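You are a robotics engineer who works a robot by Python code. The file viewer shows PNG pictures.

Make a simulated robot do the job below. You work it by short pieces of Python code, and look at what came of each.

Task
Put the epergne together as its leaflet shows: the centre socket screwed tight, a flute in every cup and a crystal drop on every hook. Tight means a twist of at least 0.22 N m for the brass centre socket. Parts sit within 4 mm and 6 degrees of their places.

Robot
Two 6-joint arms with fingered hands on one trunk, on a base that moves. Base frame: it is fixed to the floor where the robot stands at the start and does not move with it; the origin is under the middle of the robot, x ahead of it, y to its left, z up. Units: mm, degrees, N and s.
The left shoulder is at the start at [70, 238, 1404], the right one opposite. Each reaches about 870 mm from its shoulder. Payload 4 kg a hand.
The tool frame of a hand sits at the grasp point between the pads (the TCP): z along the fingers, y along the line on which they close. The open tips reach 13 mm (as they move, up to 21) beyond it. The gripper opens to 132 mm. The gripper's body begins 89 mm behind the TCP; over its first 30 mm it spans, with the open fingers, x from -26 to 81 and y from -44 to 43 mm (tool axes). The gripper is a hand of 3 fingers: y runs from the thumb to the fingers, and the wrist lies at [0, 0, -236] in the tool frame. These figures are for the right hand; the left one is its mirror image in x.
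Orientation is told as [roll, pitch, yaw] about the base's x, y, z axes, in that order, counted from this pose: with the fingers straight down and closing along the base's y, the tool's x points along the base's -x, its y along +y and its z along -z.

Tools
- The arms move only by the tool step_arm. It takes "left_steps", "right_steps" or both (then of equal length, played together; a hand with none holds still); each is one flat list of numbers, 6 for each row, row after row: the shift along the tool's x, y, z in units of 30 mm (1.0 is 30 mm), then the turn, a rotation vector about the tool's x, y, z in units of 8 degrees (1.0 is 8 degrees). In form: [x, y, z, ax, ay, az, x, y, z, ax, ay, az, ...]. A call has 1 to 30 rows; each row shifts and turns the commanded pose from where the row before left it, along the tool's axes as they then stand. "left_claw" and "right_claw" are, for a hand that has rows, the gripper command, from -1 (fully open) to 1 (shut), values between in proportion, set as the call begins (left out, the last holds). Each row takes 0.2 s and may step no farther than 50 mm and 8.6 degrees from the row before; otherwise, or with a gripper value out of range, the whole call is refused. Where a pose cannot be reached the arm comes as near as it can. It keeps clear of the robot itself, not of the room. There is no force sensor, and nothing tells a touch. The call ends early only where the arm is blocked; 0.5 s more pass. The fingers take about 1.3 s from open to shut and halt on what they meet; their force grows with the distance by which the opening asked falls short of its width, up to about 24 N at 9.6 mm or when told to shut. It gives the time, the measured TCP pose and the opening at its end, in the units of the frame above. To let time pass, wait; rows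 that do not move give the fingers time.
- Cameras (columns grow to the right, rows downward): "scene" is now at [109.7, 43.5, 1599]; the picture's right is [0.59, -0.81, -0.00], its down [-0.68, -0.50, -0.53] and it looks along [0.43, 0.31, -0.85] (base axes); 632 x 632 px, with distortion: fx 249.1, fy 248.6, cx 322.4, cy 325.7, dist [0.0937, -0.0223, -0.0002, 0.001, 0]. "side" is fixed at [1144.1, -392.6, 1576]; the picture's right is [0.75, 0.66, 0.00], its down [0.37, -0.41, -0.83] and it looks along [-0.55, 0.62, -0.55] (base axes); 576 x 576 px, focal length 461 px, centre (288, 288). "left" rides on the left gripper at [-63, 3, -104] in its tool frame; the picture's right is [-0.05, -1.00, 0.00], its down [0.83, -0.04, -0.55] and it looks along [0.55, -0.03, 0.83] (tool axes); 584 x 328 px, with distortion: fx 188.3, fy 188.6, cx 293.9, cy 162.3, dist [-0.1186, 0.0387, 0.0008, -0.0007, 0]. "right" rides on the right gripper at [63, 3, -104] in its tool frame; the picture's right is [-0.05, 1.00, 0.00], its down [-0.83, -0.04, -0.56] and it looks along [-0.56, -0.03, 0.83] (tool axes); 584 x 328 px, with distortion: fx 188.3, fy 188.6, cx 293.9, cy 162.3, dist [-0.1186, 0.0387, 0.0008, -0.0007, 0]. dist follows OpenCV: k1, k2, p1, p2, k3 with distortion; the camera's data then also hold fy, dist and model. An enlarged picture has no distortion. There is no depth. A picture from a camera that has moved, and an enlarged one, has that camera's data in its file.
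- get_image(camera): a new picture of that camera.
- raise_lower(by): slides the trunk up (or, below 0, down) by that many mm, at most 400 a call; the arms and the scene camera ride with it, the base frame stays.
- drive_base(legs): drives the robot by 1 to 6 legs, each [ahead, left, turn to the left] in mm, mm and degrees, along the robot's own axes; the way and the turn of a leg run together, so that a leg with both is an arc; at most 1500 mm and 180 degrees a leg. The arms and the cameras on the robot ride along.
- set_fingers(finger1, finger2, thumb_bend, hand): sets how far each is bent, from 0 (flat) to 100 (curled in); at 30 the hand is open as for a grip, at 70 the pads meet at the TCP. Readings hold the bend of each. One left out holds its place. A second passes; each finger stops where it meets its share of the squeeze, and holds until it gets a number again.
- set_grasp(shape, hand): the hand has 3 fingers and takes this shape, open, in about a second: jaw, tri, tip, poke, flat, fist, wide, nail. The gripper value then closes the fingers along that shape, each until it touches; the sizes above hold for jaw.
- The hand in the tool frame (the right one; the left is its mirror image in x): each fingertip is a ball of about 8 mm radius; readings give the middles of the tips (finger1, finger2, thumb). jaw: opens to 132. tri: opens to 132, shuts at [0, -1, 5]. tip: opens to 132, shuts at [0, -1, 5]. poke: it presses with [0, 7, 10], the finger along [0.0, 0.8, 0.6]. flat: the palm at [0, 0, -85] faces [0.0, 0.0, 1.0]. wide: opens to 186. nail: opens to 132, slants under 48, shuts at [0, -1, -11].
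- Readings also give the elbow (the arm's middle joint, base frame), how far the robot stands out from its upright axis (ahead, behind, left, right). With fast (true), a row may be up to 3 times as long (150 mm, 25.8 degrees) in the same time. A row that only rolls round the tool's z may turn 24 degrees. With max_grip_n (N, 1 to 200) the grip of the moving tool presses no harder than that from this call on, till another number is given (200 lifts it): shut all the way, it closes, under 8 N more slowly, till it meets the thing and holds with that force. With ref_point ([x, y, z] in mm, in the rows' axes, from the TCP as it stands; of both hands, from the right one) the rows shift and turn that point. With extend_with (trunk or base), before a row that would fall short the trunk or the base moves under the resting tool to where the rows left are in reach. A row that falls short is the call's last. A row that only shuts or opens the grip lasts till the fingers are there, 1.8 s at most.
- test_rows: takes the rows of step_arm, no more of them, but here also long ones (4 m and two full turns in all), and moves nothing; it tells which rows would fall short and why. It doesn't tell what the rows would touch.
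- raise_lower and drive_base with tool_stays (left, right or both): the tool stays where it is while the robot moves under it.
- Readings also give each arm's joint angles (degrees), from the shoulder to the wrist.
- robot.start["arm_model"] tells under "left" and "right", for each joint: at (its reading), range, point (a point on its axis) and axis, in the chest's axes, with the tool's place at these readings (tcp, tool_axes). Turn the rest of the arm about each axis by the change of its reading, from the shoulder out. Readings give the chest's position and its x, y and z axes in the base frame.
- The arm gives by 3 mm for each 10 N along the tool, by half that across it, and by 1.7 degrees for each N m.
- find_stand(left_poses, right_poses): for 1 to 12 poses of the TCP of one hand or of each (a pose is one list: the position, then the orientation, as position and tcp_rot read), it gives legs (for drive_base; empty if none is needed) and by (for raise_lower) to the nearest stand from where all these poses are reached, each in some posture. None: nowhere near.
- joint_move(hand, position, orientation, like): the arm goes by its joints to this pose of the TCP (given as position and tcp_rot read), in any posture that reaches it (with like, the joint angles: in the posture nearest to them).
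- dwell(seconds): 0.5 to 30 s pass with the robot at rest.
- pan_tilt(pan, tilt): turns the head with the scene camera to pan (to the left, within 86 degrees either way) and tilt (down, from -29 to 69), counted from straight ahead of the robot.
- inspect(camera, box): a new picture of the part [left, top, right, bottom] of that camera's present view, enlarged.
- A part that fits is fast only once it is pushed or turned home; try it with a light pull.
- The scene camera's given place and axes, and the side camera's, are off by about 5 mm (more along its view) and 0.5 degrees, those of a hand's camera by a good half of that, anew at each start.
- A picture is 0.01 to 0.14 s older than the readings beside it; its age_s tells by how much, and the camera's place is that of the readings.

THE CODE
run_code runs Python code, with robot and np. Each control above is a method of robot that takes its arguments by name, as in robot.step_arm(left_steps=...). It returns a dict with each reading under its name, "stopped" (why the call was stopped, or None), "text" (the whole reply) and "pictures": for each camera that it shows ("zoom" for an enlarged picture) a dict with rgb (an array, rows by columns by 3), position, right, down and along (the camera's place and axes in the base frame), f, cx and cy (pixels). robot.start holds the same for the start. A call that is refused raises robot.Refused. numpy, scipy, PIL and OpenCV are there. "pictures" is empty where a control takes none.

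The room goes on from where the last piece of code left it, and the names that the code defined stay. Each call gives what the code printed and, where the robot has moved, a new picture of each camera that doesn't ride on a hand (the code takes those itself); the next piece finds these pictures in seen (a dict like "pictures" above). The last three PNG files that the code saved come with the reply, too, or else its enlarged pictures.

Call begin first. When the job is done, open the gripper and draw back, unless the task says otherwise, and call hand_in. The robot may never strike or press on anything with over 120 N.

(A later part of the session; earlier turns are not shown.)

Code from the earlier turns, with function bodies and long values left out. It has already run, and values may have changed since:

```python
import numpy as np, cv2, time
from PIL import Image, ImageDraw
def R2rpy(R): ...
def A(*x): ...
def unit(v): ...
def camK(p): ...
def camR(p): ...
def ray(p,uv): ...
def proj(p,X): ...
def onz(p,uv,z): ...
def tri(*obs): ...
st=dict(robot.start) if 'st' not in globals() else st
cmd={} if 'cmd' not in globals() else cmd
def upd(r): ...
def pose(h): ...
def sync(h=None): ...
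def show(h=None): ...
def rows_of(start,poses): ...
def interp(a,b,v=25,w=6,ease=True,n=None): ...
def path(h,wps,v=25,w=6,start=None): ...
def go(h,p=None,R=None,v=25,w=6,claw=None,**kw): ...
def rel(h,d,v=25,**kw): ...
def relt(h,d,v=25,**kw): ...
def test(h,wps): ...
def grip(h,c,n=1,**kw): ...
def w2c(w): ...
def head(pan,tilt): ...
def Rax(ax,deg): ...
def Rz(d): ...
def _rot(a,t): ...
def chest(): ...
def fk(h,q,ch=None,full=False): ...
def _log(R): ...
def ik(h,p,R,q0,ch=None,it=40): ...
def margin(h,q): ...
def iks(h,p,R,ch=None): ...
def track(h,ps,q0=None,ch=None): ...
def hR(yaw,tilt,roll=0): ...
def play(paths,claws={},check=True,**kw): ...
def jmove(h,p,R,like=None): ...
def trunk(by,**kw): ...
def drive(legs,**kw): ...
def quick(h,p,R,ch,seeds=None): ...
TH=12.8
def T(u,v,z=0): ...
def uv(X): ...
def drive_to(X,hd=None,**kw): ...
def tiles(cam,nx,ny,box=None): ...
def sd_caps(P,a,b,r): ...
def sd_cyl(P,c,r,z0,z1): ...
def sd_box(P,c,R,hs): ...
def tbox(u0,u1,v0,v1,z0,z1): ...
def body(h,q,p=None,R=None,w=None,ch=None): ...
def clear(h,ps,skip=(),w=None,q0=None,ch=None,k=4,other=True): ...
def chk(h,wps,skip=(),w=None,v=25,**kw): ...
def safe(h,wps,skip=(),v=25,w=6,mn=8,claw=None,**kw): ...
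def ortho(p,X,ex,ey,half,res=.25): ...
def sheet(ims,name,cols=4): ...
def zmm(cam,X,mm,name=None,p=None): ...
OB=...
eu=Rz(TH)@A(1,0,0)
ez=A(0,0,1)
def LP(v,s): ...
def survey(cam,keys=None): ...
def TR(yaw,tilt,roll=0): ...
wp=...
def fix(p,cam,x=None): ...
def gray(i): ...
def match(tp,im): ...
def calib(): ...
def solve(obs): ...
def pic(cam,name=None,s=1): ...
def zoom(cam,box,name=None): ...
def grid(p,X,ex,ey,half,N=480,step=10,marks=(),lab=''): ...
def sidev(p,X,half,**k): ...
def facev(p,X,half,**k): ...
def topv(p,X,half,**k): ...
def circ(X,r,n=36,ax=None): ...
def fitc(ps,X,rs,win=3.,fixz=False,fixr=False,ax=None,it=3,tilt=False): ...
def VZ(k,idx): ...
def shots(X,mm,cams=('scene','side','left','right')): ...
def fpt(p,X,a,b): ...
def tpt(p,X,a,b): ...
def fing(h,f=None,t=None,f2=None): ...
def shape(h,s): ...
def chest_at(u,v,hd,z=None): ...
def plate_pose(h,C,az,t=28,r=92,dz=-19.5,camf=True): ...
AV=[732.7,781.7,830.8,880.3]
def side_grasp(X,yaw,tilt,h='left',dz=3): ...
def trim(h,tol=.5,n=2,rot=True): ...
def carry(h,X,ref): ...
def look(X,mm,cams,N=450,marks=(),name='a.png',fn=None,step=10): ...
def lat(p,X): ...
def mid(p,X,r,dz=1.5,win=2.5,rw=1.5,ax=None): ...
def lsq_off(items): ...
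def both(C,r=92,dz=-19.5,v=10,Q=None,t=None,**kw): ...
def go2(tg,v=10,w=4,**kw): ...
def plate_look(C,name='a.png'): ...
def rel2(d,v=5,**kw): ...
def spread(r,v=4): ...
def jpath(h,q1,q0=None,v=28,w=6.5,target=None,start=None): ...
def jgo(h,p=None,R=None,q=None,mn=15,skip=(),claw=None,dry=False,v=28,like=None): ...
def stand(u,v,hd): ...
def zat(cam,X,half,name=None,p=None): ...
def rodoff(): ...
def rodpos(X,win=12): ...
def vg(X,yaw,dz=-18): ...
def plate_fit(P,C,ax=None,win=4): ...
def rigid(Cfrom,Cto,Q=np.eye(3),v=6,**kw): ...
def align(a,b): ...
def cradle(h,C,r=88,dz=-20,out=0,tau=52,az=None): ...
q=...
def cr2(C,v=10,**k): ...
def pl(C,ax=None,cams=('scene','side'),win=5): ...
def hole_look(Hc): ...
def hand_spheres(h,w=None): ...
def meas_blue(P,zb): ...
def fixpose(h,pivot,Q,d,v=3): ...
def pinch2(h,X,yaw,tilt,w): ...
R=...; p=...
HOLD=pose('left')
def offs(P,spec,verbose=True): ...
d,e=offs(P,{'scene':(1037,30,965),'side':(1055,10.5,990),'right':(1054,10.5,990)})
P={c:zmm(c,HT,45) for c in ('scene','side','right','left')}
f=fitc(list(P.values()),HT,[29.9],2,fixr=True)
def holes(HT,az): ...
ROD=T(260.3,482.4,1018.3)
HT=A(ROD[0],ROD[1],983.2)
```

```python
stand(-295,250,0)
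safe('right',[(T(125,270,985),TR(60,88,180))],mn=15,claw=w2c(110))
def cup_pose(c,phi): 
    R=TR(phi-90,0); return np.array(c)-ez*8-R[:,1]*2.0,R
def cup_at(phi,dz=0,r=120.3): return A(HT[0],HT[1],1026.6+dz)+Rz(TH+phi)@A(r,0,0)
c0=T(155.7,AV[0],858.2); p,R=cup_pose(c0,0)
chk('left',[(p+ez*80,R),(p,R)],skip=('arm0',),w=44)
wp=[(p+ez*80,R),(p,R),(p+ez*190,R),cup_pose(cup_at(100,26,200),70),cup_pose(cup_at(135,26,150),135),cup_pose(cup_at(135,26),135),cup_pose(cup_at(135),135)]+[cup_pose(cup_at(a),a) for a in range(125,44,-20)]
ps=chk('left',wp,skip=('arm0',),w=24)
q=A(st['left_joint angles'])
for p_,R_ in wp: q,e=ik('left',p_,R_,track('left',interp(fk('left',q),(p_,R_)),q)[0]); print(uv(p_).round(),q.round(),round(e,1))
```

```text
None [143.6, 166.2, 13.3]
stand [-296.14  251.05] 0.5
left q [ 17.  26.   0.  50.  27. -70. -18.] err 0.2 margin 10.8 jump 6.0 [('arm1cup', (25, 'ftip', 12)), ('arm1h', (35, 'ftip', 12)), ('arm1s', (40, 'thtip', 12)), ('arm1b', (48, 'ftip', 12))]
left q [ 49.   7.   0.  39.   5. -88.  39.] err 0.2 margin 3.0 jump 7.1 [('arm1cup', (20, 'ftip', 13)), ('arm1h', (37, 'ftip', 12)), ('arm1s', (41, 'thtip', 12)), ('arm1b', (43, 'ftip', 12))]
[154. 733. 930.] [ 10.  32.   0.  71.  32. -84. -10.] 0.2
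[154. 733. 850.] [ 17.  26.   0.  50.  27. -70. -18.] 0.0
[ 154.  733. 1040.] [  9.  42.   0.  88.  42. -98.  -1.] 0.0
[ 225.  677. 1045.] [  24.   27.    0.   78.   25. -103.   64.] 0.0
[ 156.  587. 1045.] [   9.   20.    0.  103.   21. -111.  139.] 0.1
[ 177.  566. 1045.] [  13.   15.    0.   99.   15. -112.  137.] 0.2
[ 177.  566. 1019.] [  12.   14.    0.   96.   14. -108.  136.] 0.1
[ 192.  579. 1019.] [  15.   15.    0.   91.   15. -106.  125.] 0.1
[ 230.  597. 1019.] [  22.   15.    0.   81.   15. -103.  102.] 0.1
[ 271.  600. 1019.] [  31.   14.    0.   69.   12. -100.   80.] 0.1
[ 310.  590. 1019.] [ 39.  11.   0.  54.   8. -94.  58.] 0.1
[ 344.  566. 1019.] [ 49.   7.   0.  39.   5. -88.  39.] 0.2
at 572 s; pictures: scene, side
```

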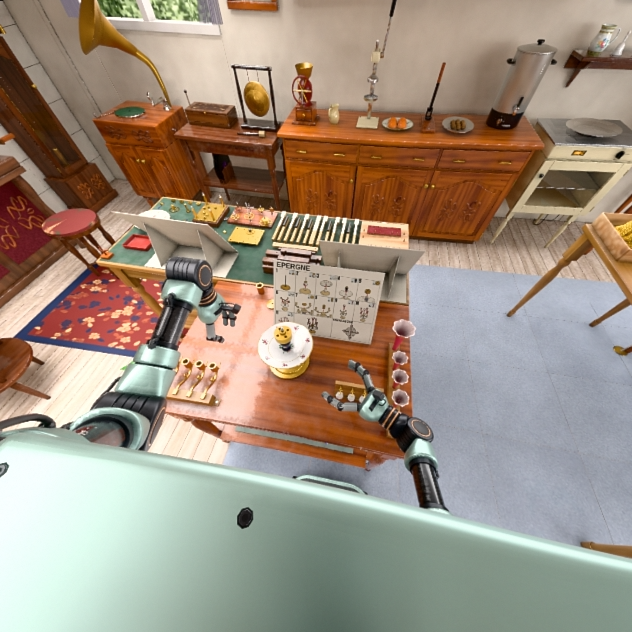

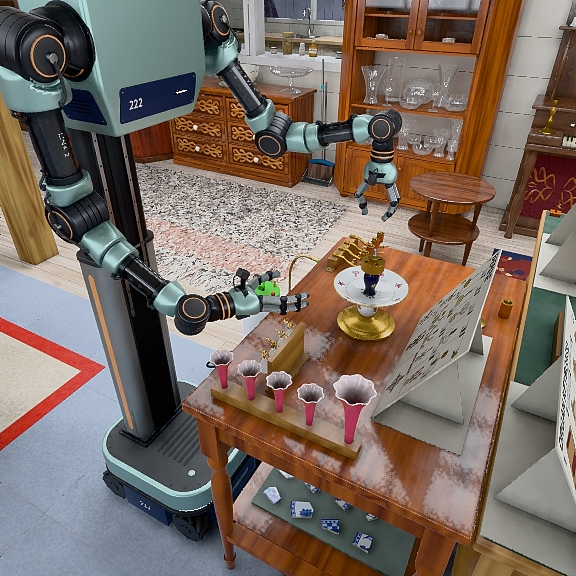

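```python
def pick_arm(i):
    global HOLD,c0
    c0=T(155.7,AV[i],858.2); p,R=cup_pose(c0,0)
    safe('left',[(p+ez*90,R),(p+ez*35,R)],mn=8,claw=w2c(44)); trim('left',n=1)
    z=zmm('left',c0,25); f=fitc([z],c0,[13.6,9],2.2,fixz=True,it=4); d=f[0]-c0; print('cup seen off',d,f[1:])
    if f[2]>.5 and np.linalg.norm(d)<3: p=p+d*.7
    go('left',p,v=8); grip('left',1,n=1,max_grip_n=200); grip('left',1,n=3); show('left'); print(st['left_fingertips'])
    HOLD=pose('left')
    for k in list(OB):
        if k.startswith(f'arm{i}'): OB.pop(k)
    rel('left',[0,0,8],v=2); show('left'); rel('left',[0,0,27],v=3); show('left'); print(st['left_fingertips'])
pick_arm(0)
root=carry('left',T(54,AV[0],814.5),HOLD)
P={c:zmm(c,root+eu*55,95) for c in ('side','scene')}; Pl=zmm('left',root,35)
sheet([grid(P['side'],root+eu*55,eu,-ez,85,N=680),facev(P['scene'],root+eu*55,85,N=680),facev(Pl,root,30,N=680,step=5)],'a.png',3)
```

```text
cup seen off [ 0.21 -2.04  0.  ] (array([13.55,  9.41]), np.float64(1.0))
left [476.8 735.4 851. ] [ -0.5  -0.3 -77.3] w 13.0 err [1.1  1.28 0.8 ] [-0.4   0.42 -0.1 ] q [16.4, 26.2, 0.0, 50.5, 26.8, -71.2, -17.7]
[[-11.8, 15.8, 5.9], [11.9, 9.4, 3.5], [-0.4, -15.1, 4.2]]
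left [477.2 734.2 858.9] [ -0.4  -0.3 -77.4] w 12.9 err [1.5  0.08 0.7 ] [-0.38  0.32 -0.2 ] q [15.4, 26.8, 0.0, 53.2, 27.2, -72.8, -16.8]
left [475.4 735.5 886.3] [ -0.4  -0.3 -77.3] w 13.0 err [-0.3   1.38  1.1 ] [-0.38  0.32 -0.1 ] q [13.0, 28.9, 0.0, 61.0, 29.0, -77.8, -14.2]
[[-11.8, 15.8, 5.9], [12.8, 9.0, 3.8], [-0.5, -15.5, 2.0]]
at 584 s; pictures: scene, side
```

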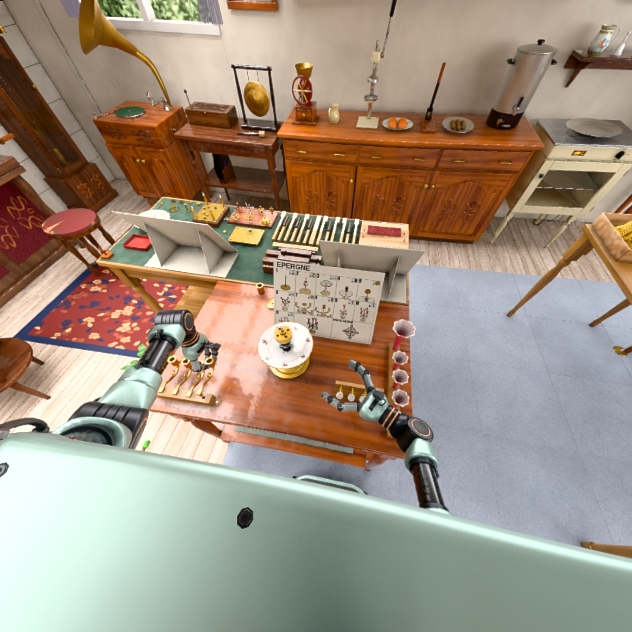

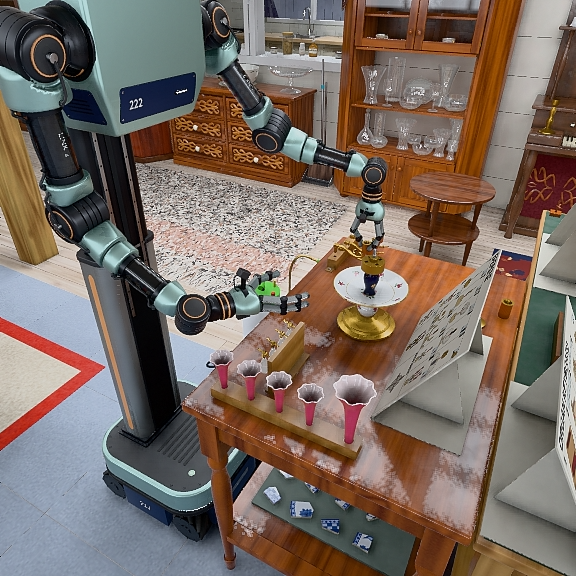

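View /workdir/runs/start0/a.png

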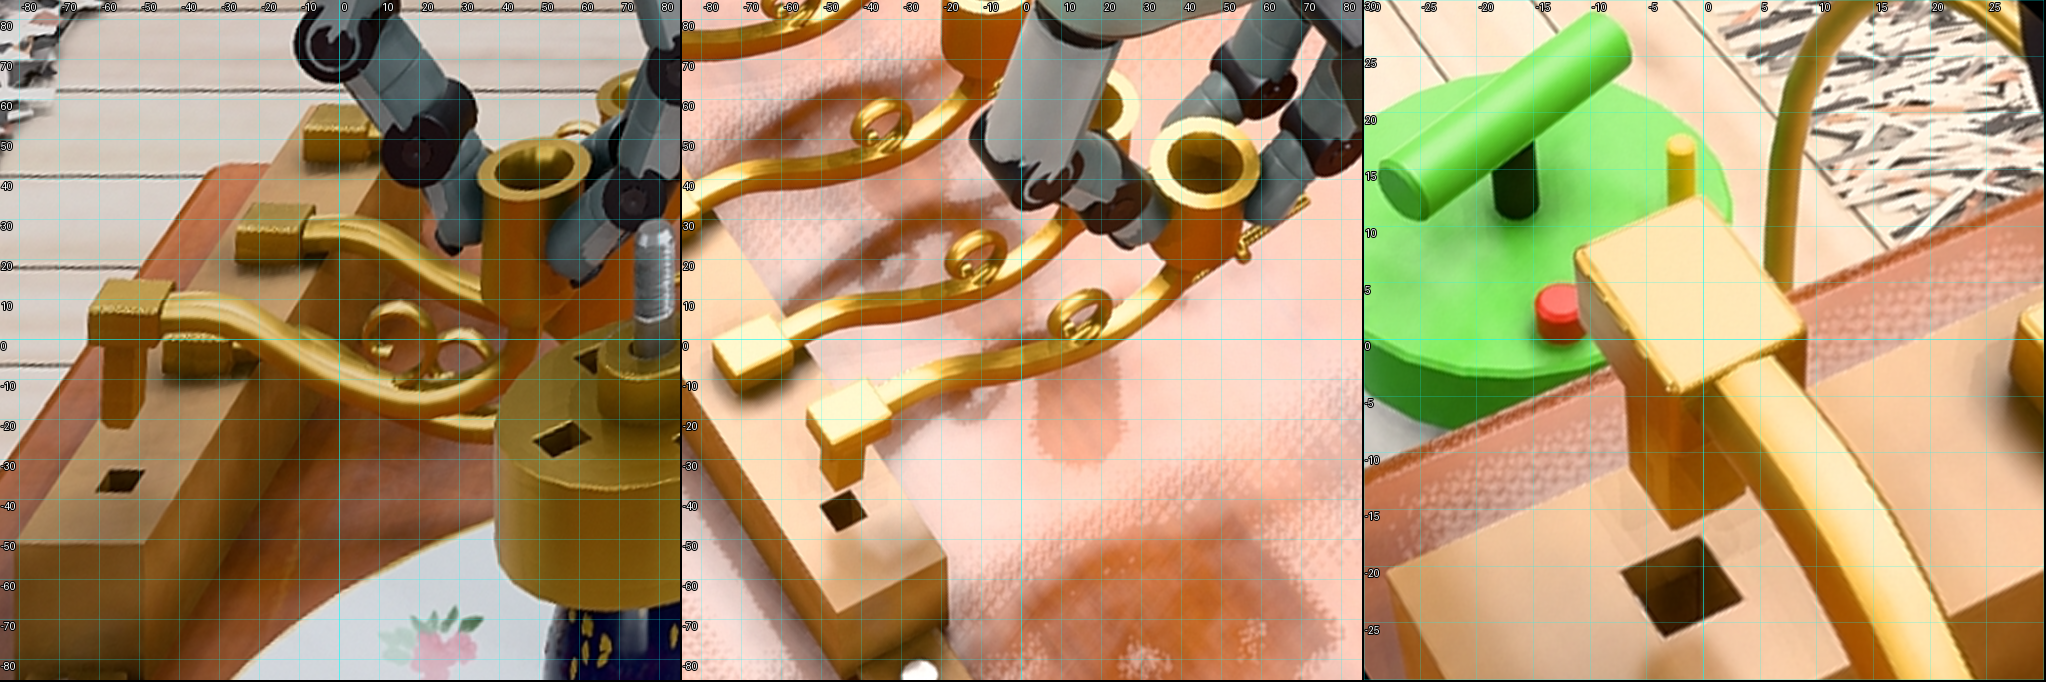

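```python
def arm_pose(phi,dz=0,dr=0,hole=None):
    """hand pose that puts the held arm's peg top over the hole at azimuth phi"""
    hole=HT+Rz(TH+phi)@A(19.8,0,0) if hole is None else hole
    Q=Rz(phi); return hole+ez*dz+Rz(TH+phi)@A(dr,0,0)+Q@(HOLD[0]-ROOT0),Q@HOLD[1]
ROOT0=T(55.3,AV[0],814.5)
def carry_arm(phi=135):
    p,R=cmd['left']
    safe('left',[(A(p[0],p[1],1040),None),cup_pose(cup_at(100,26,200),70),arm_pose(phi,27,30),arm_pose(phi,27)],mn=8,v=18); trim('left',n=1); show('left')
carry_arm()
def peg_look(hole,zc=6,name='a.png',cams=('left','right','scene','side')):
    P={c:zmm(c,hole+ez*10,30) for c in cams}
    sheet([facev(p,hole+ez*zc,22,N=484,step=2,lab=c) for c,p in P.items()],name,4); return P
hole=HT+Rz(TH+135.5)@A(19.8,0,0)
P=peg_look(hole,name='b.png')
```

```text
left [ 534.2  580.2 1046.1] [-0.6 -0.3 57.7] w 11.7 err [ 0.04  1.15 -0.6 ] [-0.05 -0.08 -0.  ] q [12.2, 15.3, 0.0, 100.6, 16.3, -111.7, 137.8]
at 593 s; pictures: scene, side, b.png
```

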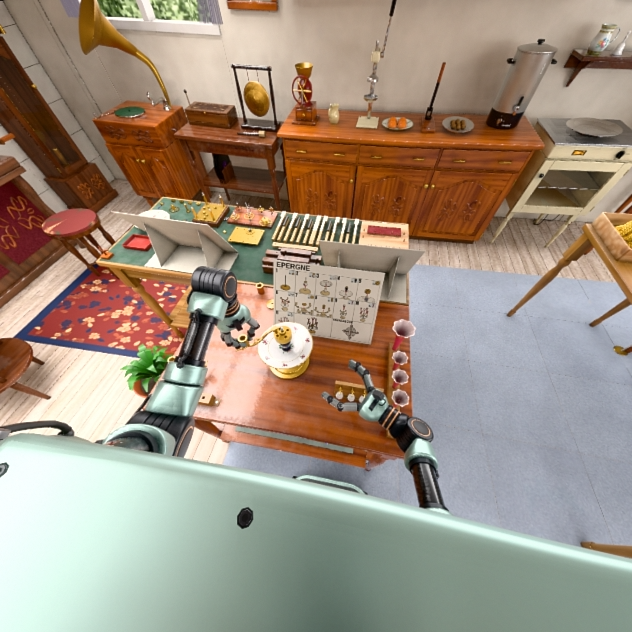

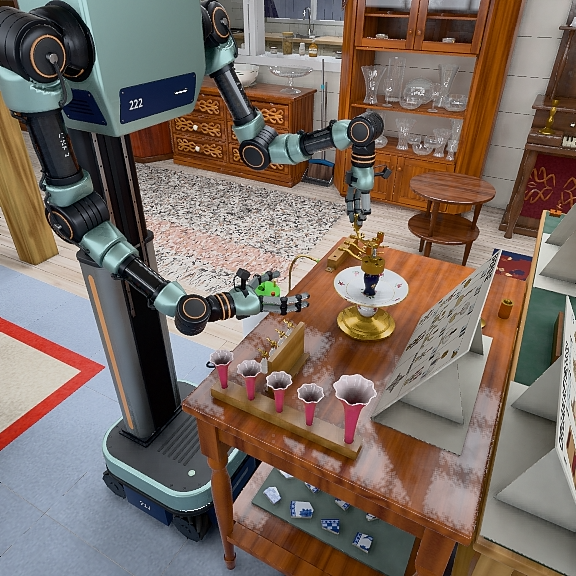

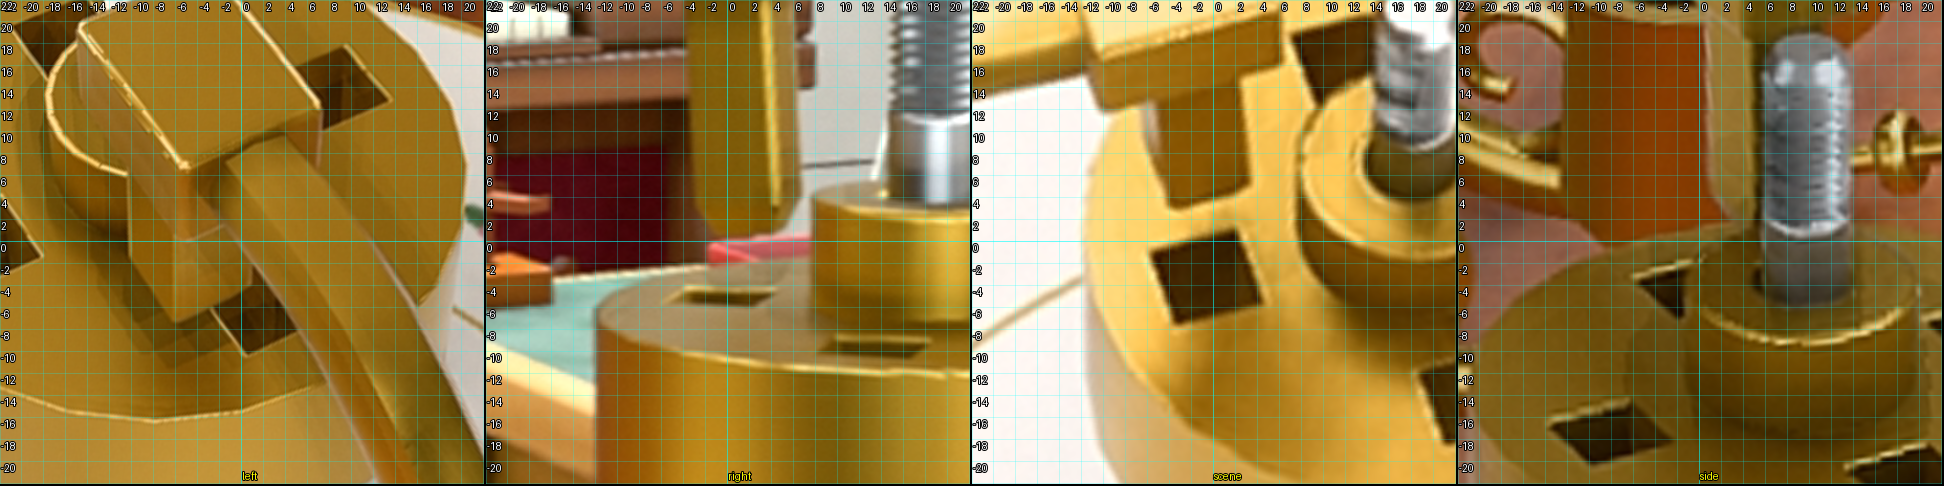

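```python
def peg_fix(P,hole,o,dz=0,phi=135):
    d,e=lsq_off([(lat(P[c],hole),v_) for c,v_ in o.items()]); er=Rz(TH+phi)@A(1,0,0); et=np.cross(ez,er)
    print('peg-hole radial',round(d@er,2),'tang',round(d@et,2),'res',e)
    cup=hole+d+er*100; a=np.degrees((d@et)/100)
    fixpose('left',cup,Rz(a),-er*(d@er)+ez*dz,v=2); show('left')
peg_fix(P,hole,{'left':-6.7,'right':2.2,'scene':-.7,'side':6.5},dz=-2)
P=peg_look(hole,name='b.png')
```

```text
peg-hole radial -0.78 tang -6.89 res [ 0.32  0.64 -0.45 -0.05]
left [ 530.2  581.2 1043.6] [-0.4 -0.2 54.4] w 11.7 err [-2.95  1.47 -1.1 ] [-0.02  0.14  0.65] q [11.9, 15.7, 0.0, 100.5, 16.7, -111.5, 134.3]
at 595 s; pictures: scene, side, b.png
```

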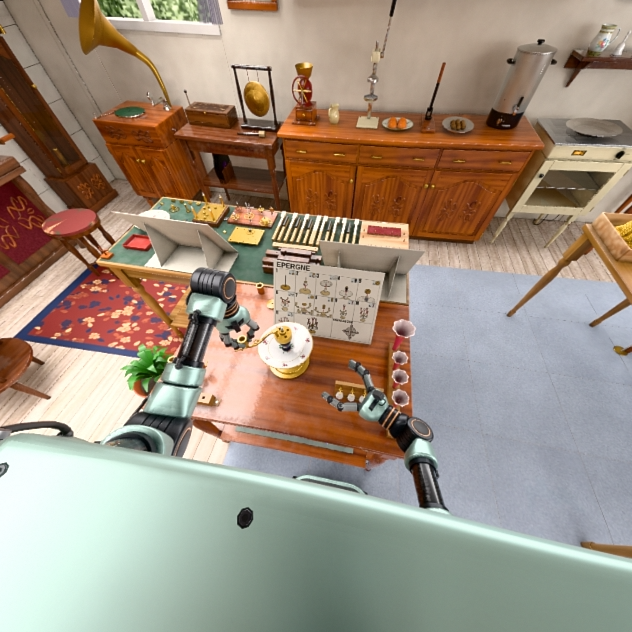

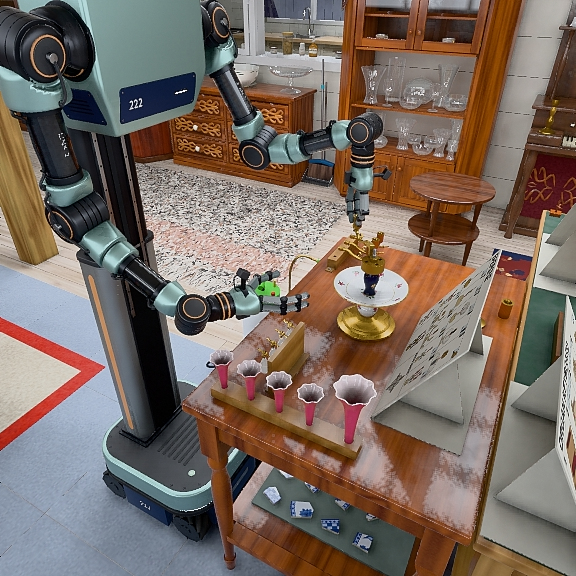

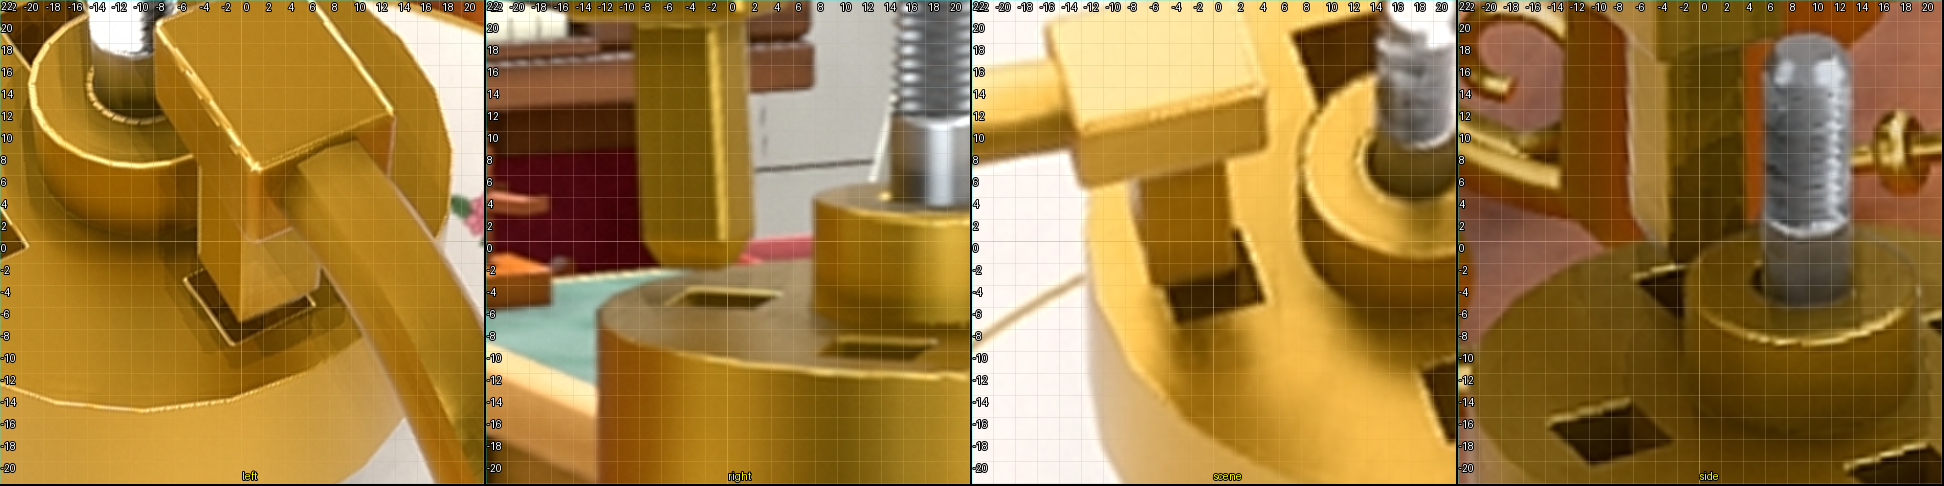

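```python
def peg_move(P,hole,o,dz=0,pitch=0,phi=135,gain=1):
    d,e=lsq_off([(lat(P[c],hole),v_) for c,v_ in o.items()]); er=Rz(TH+phi)@A(1,0,0); et=np.cross(ez,er)
    print('peg-hole radial',round(d@er,2),'tang',round(d@et,2),'res',e)
    fixpose('left',hole+d+ez*3,Rax(et,-pitch),-d*gain+ez*dz,v=2); show('left')
peg_move(P,hole,{'left':.8,'right':-2.45,'scene':-2.2,'side':-.3},pitch=1.8)
P=peg_look(hole,name='b.png')
```

```text
peg-hole radial 2.39 tang -0.59 res [-0.1   0.35 -0.26 -0.3 ]
left [ 534.9  579.2 1046.3] [ 1.4 -0.3 53.7] w 11.7 err [-1.55  2.24 -1.46] [ 0.16  0.01 -0.04] q [13.5, 13.6, 0.0, 99.5, 12.9, -113.3, 132.6]
at 596 s; pictures: scene, side, b.png
```

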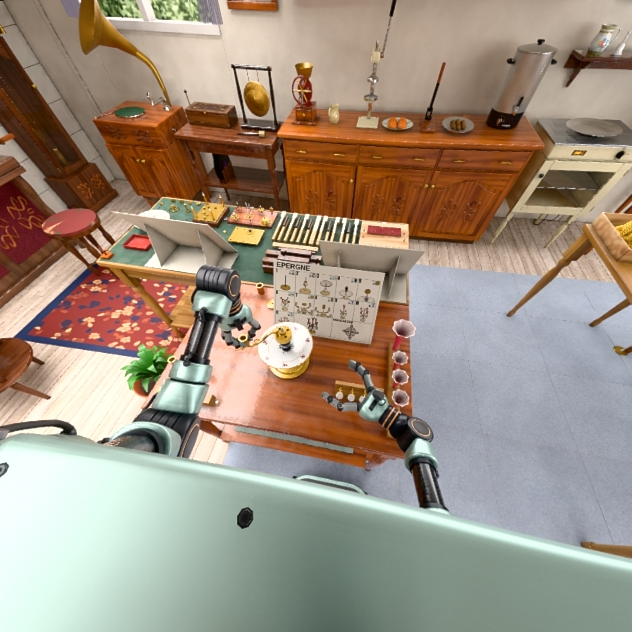

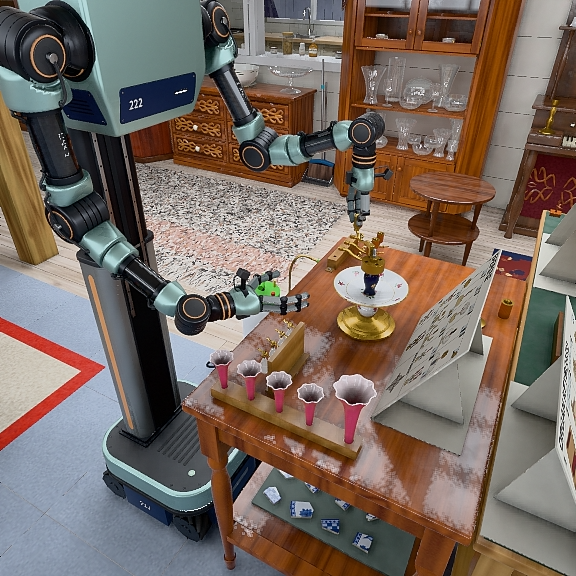

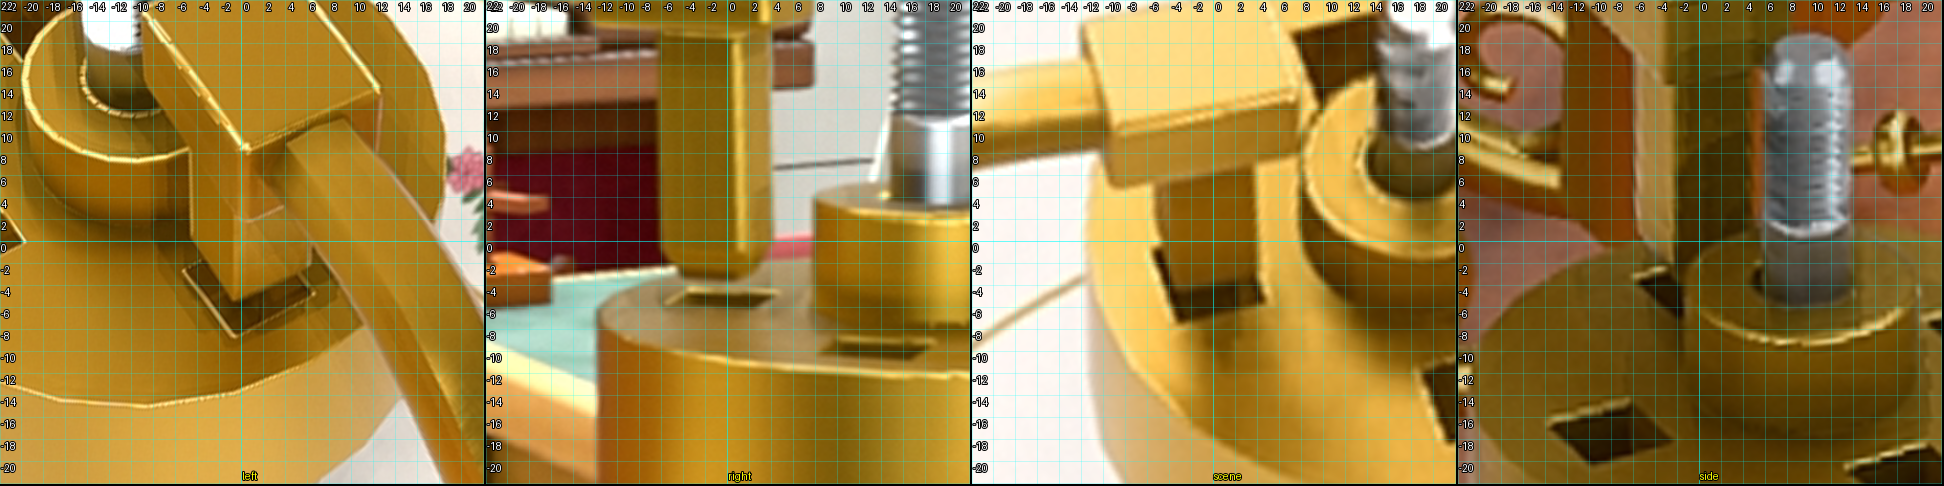

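```python
er=Rz(TH+135)@A(1,0,0)
rel('left',-er*.3-ez*10,v=1.5); show('left'); print(st['left_fingertips'])
P=peg_look(hole,name='b.png',cams=('left','right','scene'))
```

```text
left [ 535.4  577.7 1035.9] [ 1.4 -0.3 53.8] w 12.2 err [-1.31  0.9  -1.86] [0.16 0.01 0.06] q [13.0, 13.1, 0.0, 98.3, 12.3, -111.6, 132.3]
[[-12.1, 15.8, 5.0], [12.8, 9.0, 3.8], [-0.6, -14.9, 4.0]]
at 598 s; pictures: scene, side, b.png
```

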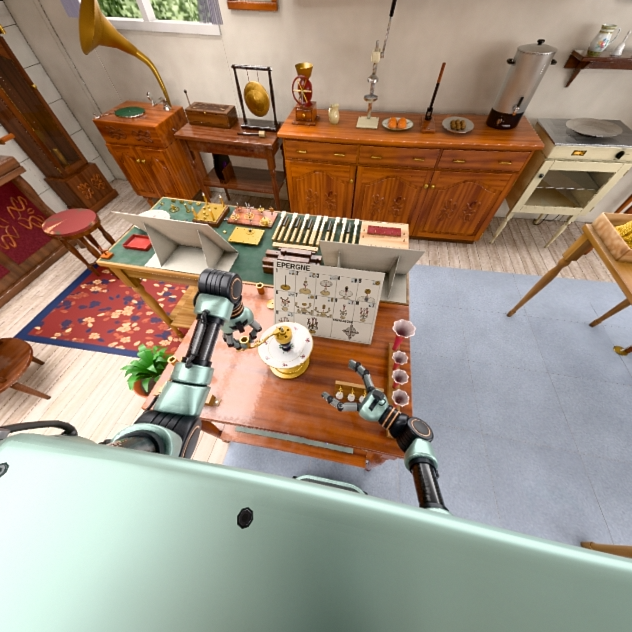

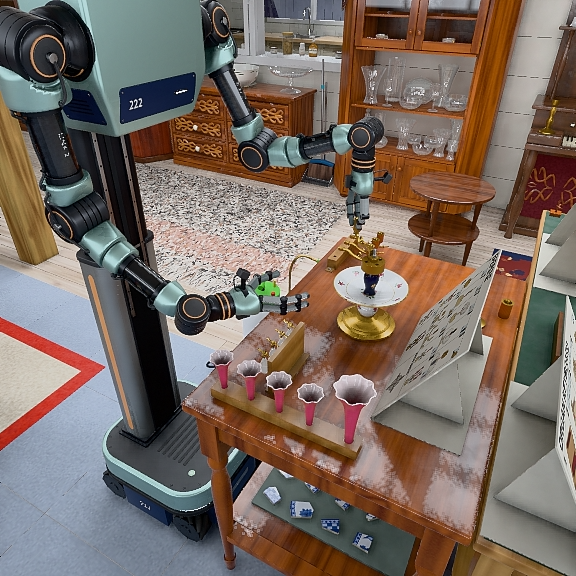

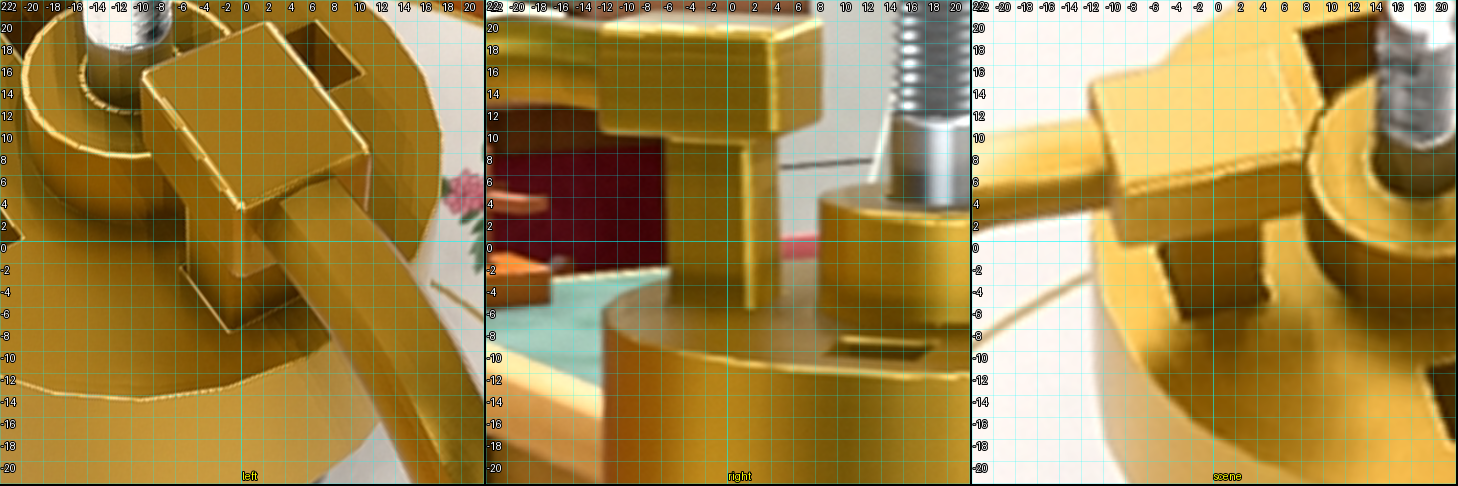

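```python
rel('left',er*.4-ez*15.5,v=1.5); show('left'); print(st['left_fingertips'])
P=peg_look(hole,name='b.png',cams=('left','right','scene'))
```

```text
left [ 534.8  579.  1022.8] [ 1.2 -0.3 53.8] w 12.2 err [-1.57  1.99  0.54] [ 0.05 -0.15  0.06] q [12.3, 12.9, 0.0, 96.4, 12.0, -109.1, 131.8]
[[-12.1, 15.8, 5.0], [12.8, 9.0, 3.8], [-0.6, -14.9, 4.0]]
at 600 s; pictures: scene, side, b.png
```

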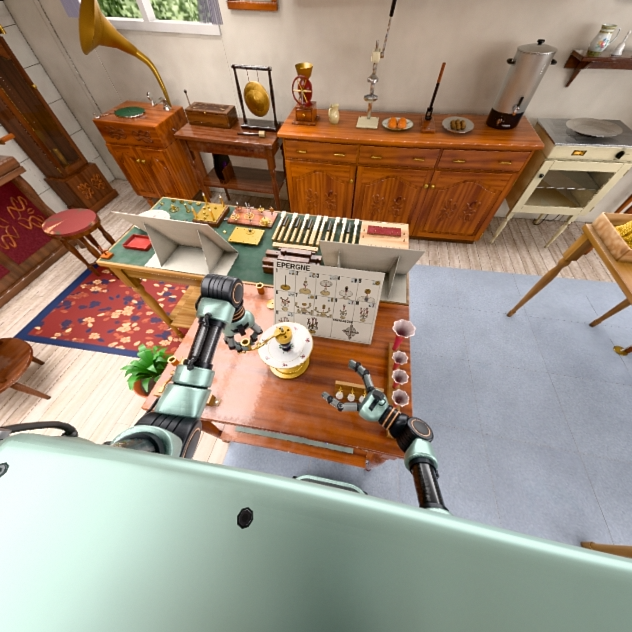

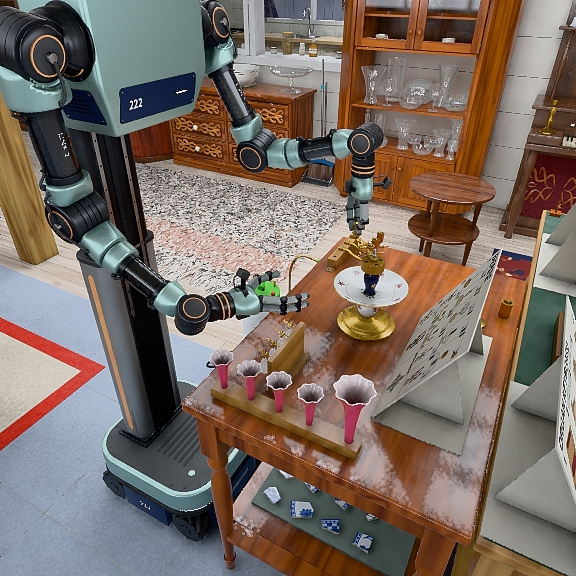

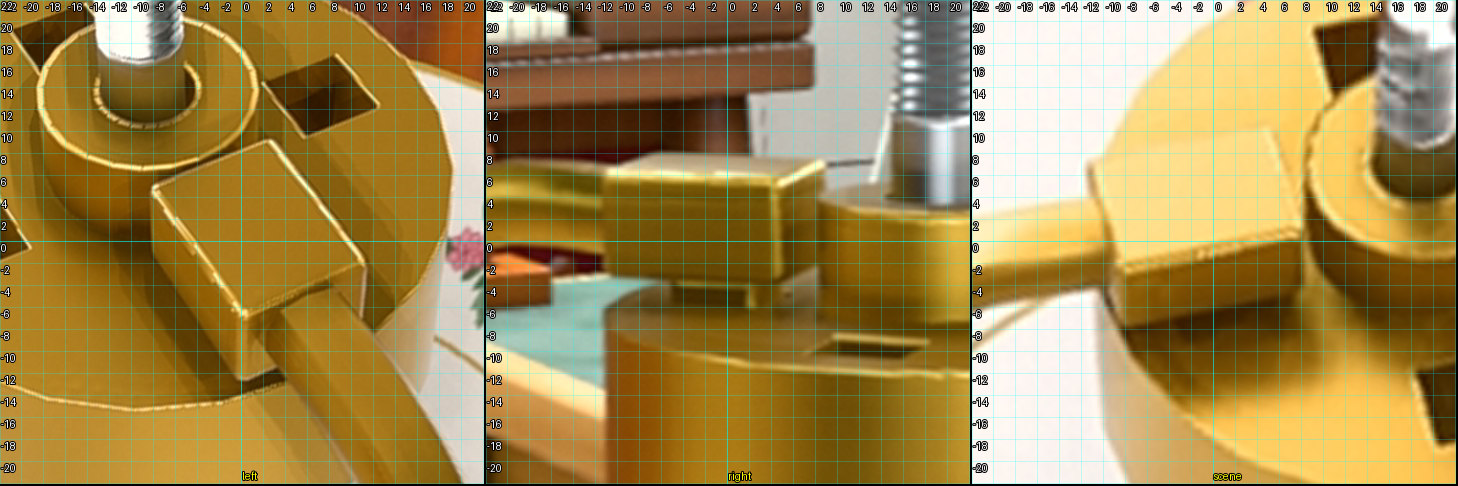

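```python
rel('left',-ez*3,v=1); show('left'); print(st['left_fingertips'])
P=peg_look(hole,name='b.png',cams=('left','right','scene'))
```

```text
left [ 535.2  578.4 1018.7] [ 1.3 -0.3 53.9] w 12.2 err [-1.17  1.39 -0.56] [ 0.11 -0.07  0.16] q [12.2, 12.8, 0.0, 96.1, 11.8, -108.6, 131.7]
[[-12.1, 15.8, 5.0], [12.8, 9.0, 3.8], [0.5, -13.0, 4.2]]
at 601 s; pictures: scene, side, b.png
```

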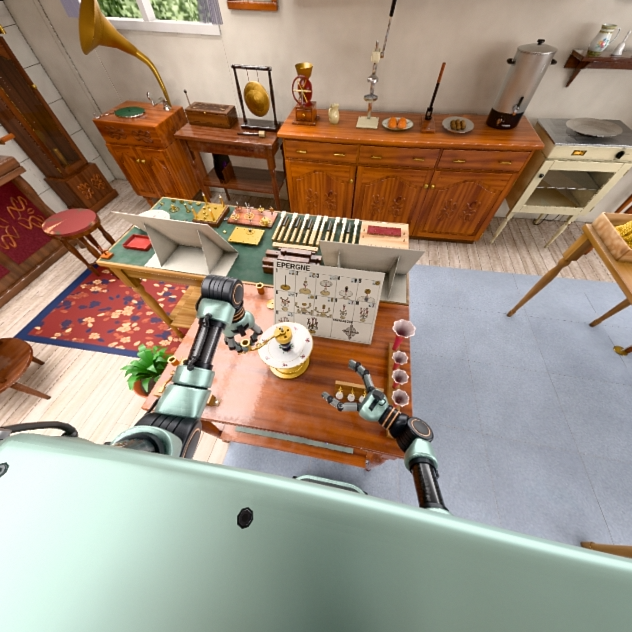

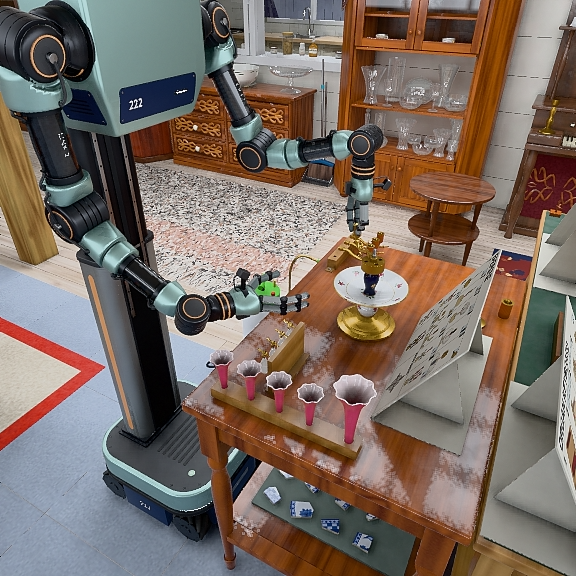

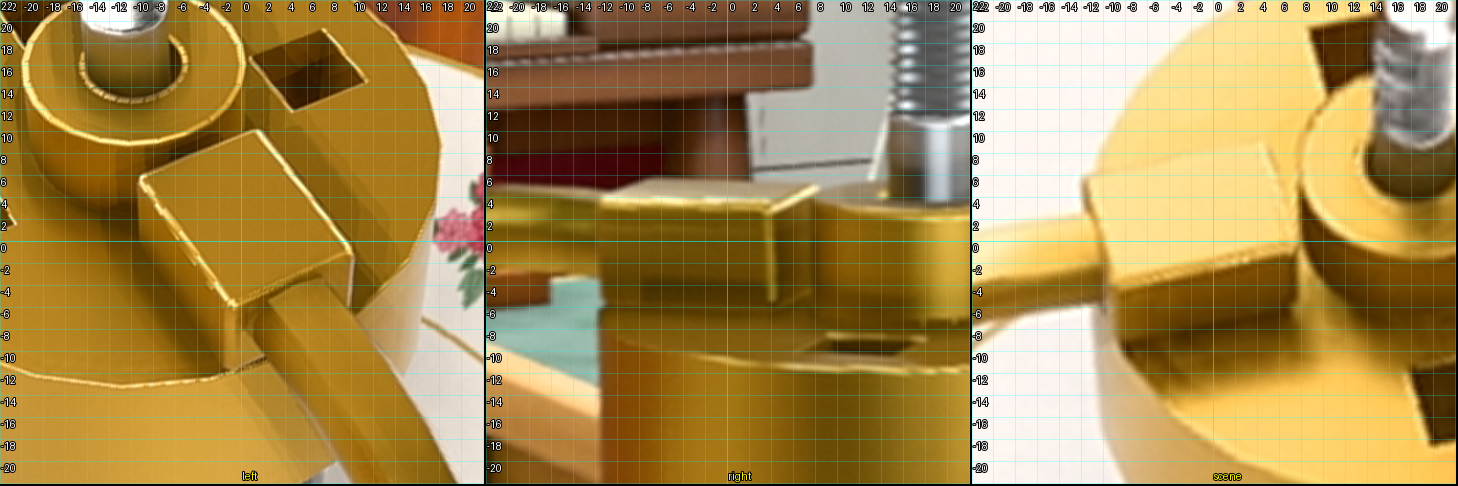

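```python
def swing(h,deg,step=2.5,C=None):
    C=ROD if C is None else C; p,R=cmd[h]; n=int(np.ceil(abs(deg)/step))+1; ws=np.ones(n); ws[0]=ws[-1]=.5; ss=np.cumsum(ws)/ws.sum()
    return play({h:[(C+Rz(deg*s)@(p-C),Rz(deg*s)@R) for s in ss]})
swing('left',-20); show('left')
def hub_look(az,name='b.png',cams=('left','scene','side')):
    P={c:zmm(c,HT,45) for c in cams}; P={c:p for c,p in P.items() if p}
    sheet([topv(p,HT,36,N=500,lab=c,step=5,marks=[HT+Rz(TH+az+90*k)@A(19.8,0,0) for k in range(4)]+[circ(HT,29.9)]) for c,p in P.items()],name,3); return P
hub_look(115.5,'a.png')
swing('left',-70); show('left')
P=hub_look(45.5)
```

```text
left [ 561.6  609.8 1018.4] [ 1.2 -0.3 34.1] w 12.2 err [-1.9   2.8  -0.86] [-0.01 -0.16  0.36] q [17.8, 14.9, 0.0, 87.6, 13.4, -105.6, 109.9]
left [ 695.5  619.  1018.4] [  1.1  -0.2 -35.8] w 11.5 err [-1.39  5.33 -0.86] [-0.17  0.09  0.45] q [45.3, 7.6, 0.0, 45.2, 4.8, -89.5, 35.8]
at 610 s; pictures: scene, side, a.png, b.png
```

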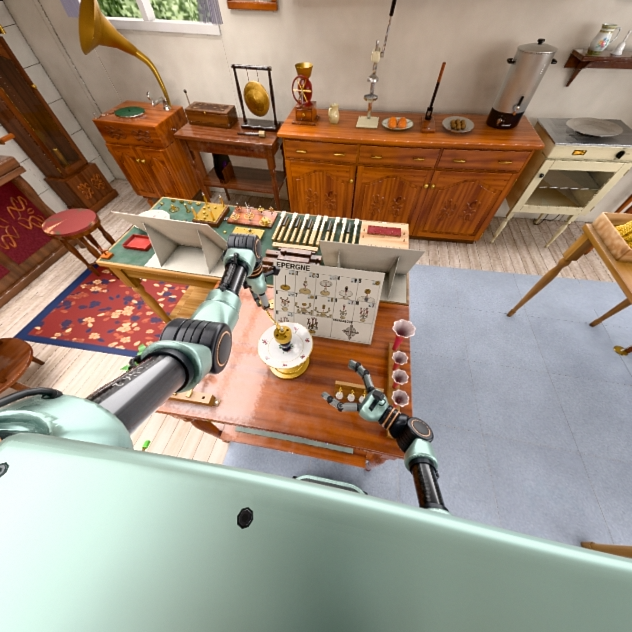

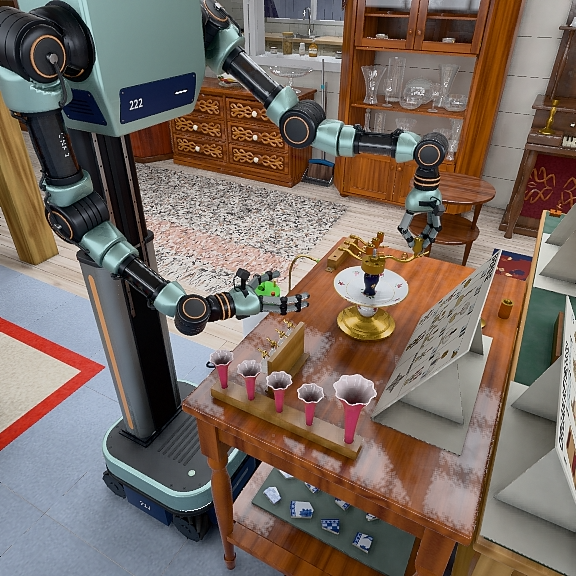

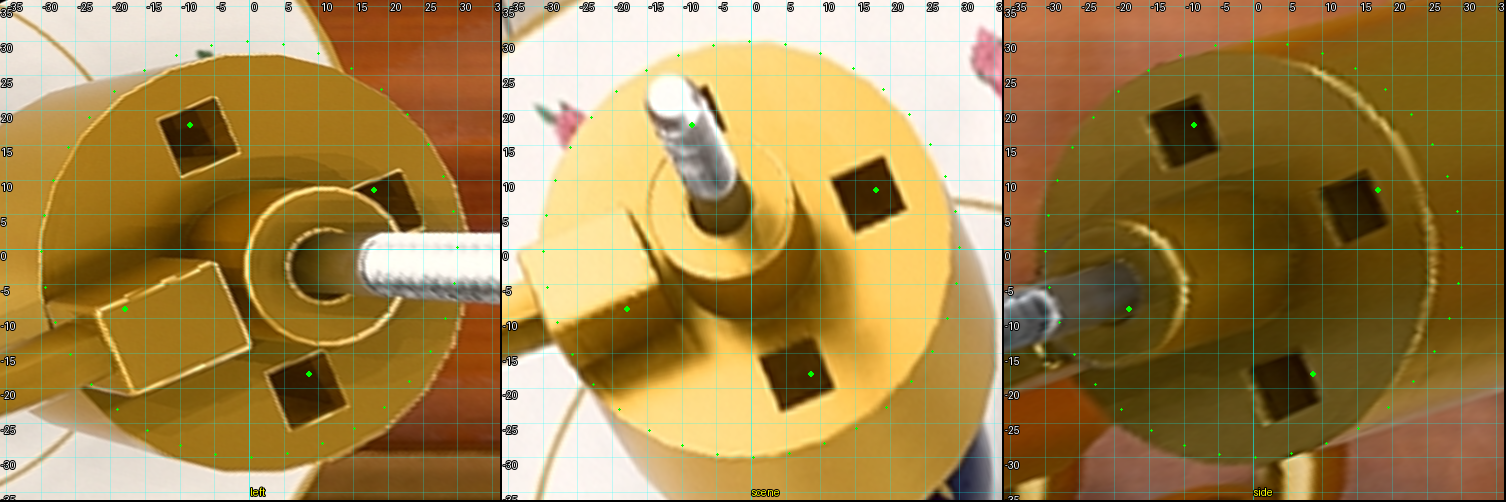

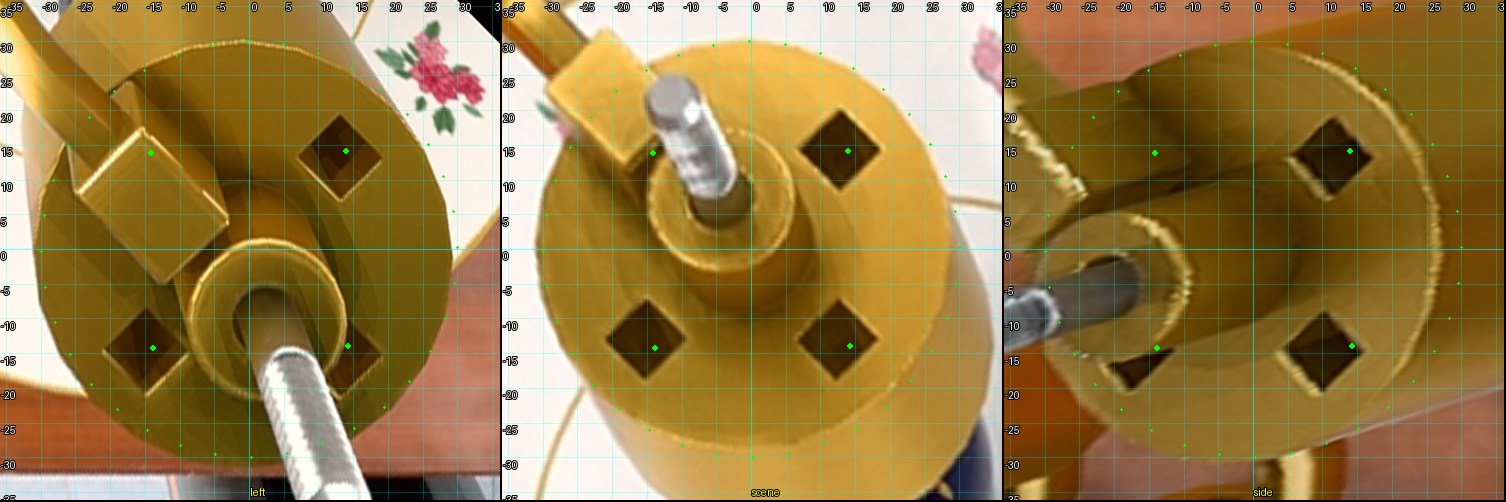

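```python
rel('left',[-.5,3,0],v=2); grip('left',w2c(44),n=4); rel('left',[0,0,32],v=8); sync('left')
def epi(azs):
    for k in list(OB):
        if k.startswith('E'): OB.pop(k)
    for i,a in enumerate(azs):
        e=Rz(TH+a)@A(1,0,0); C=A(ROD[0],ROD[1],0); z0=168.5
        def q(r,z): return C+e*r+ez*(z+z0)
        OB[f'E{i}cup']=('cyl',q(120.2,0),13.6,818+z0,858.5+z0); OB[f'E{i}r']=('caps',q(12,819),q(35,821),7)
        OB[f'E{i}a']=('caps',q(35,821),q(90,799),5); OB[f'E{i}b']=('caps',q(90,799),q(118,808),5)
        OB[f'E{i}s']=('caps',q(86,815),q(86,814),10); OB[f'E{i}h']=('caps',q(115,803),q(155,817),4)
epi([45])
P=hub_look(45.5,'a.png')
z=zmm('right',HT,130); Image.fromarray(facev(z,HT,130,N=780,step=20)).save('b.png')
```

```text
at 614 s; pictures: scene, side, a.png, b.png
```

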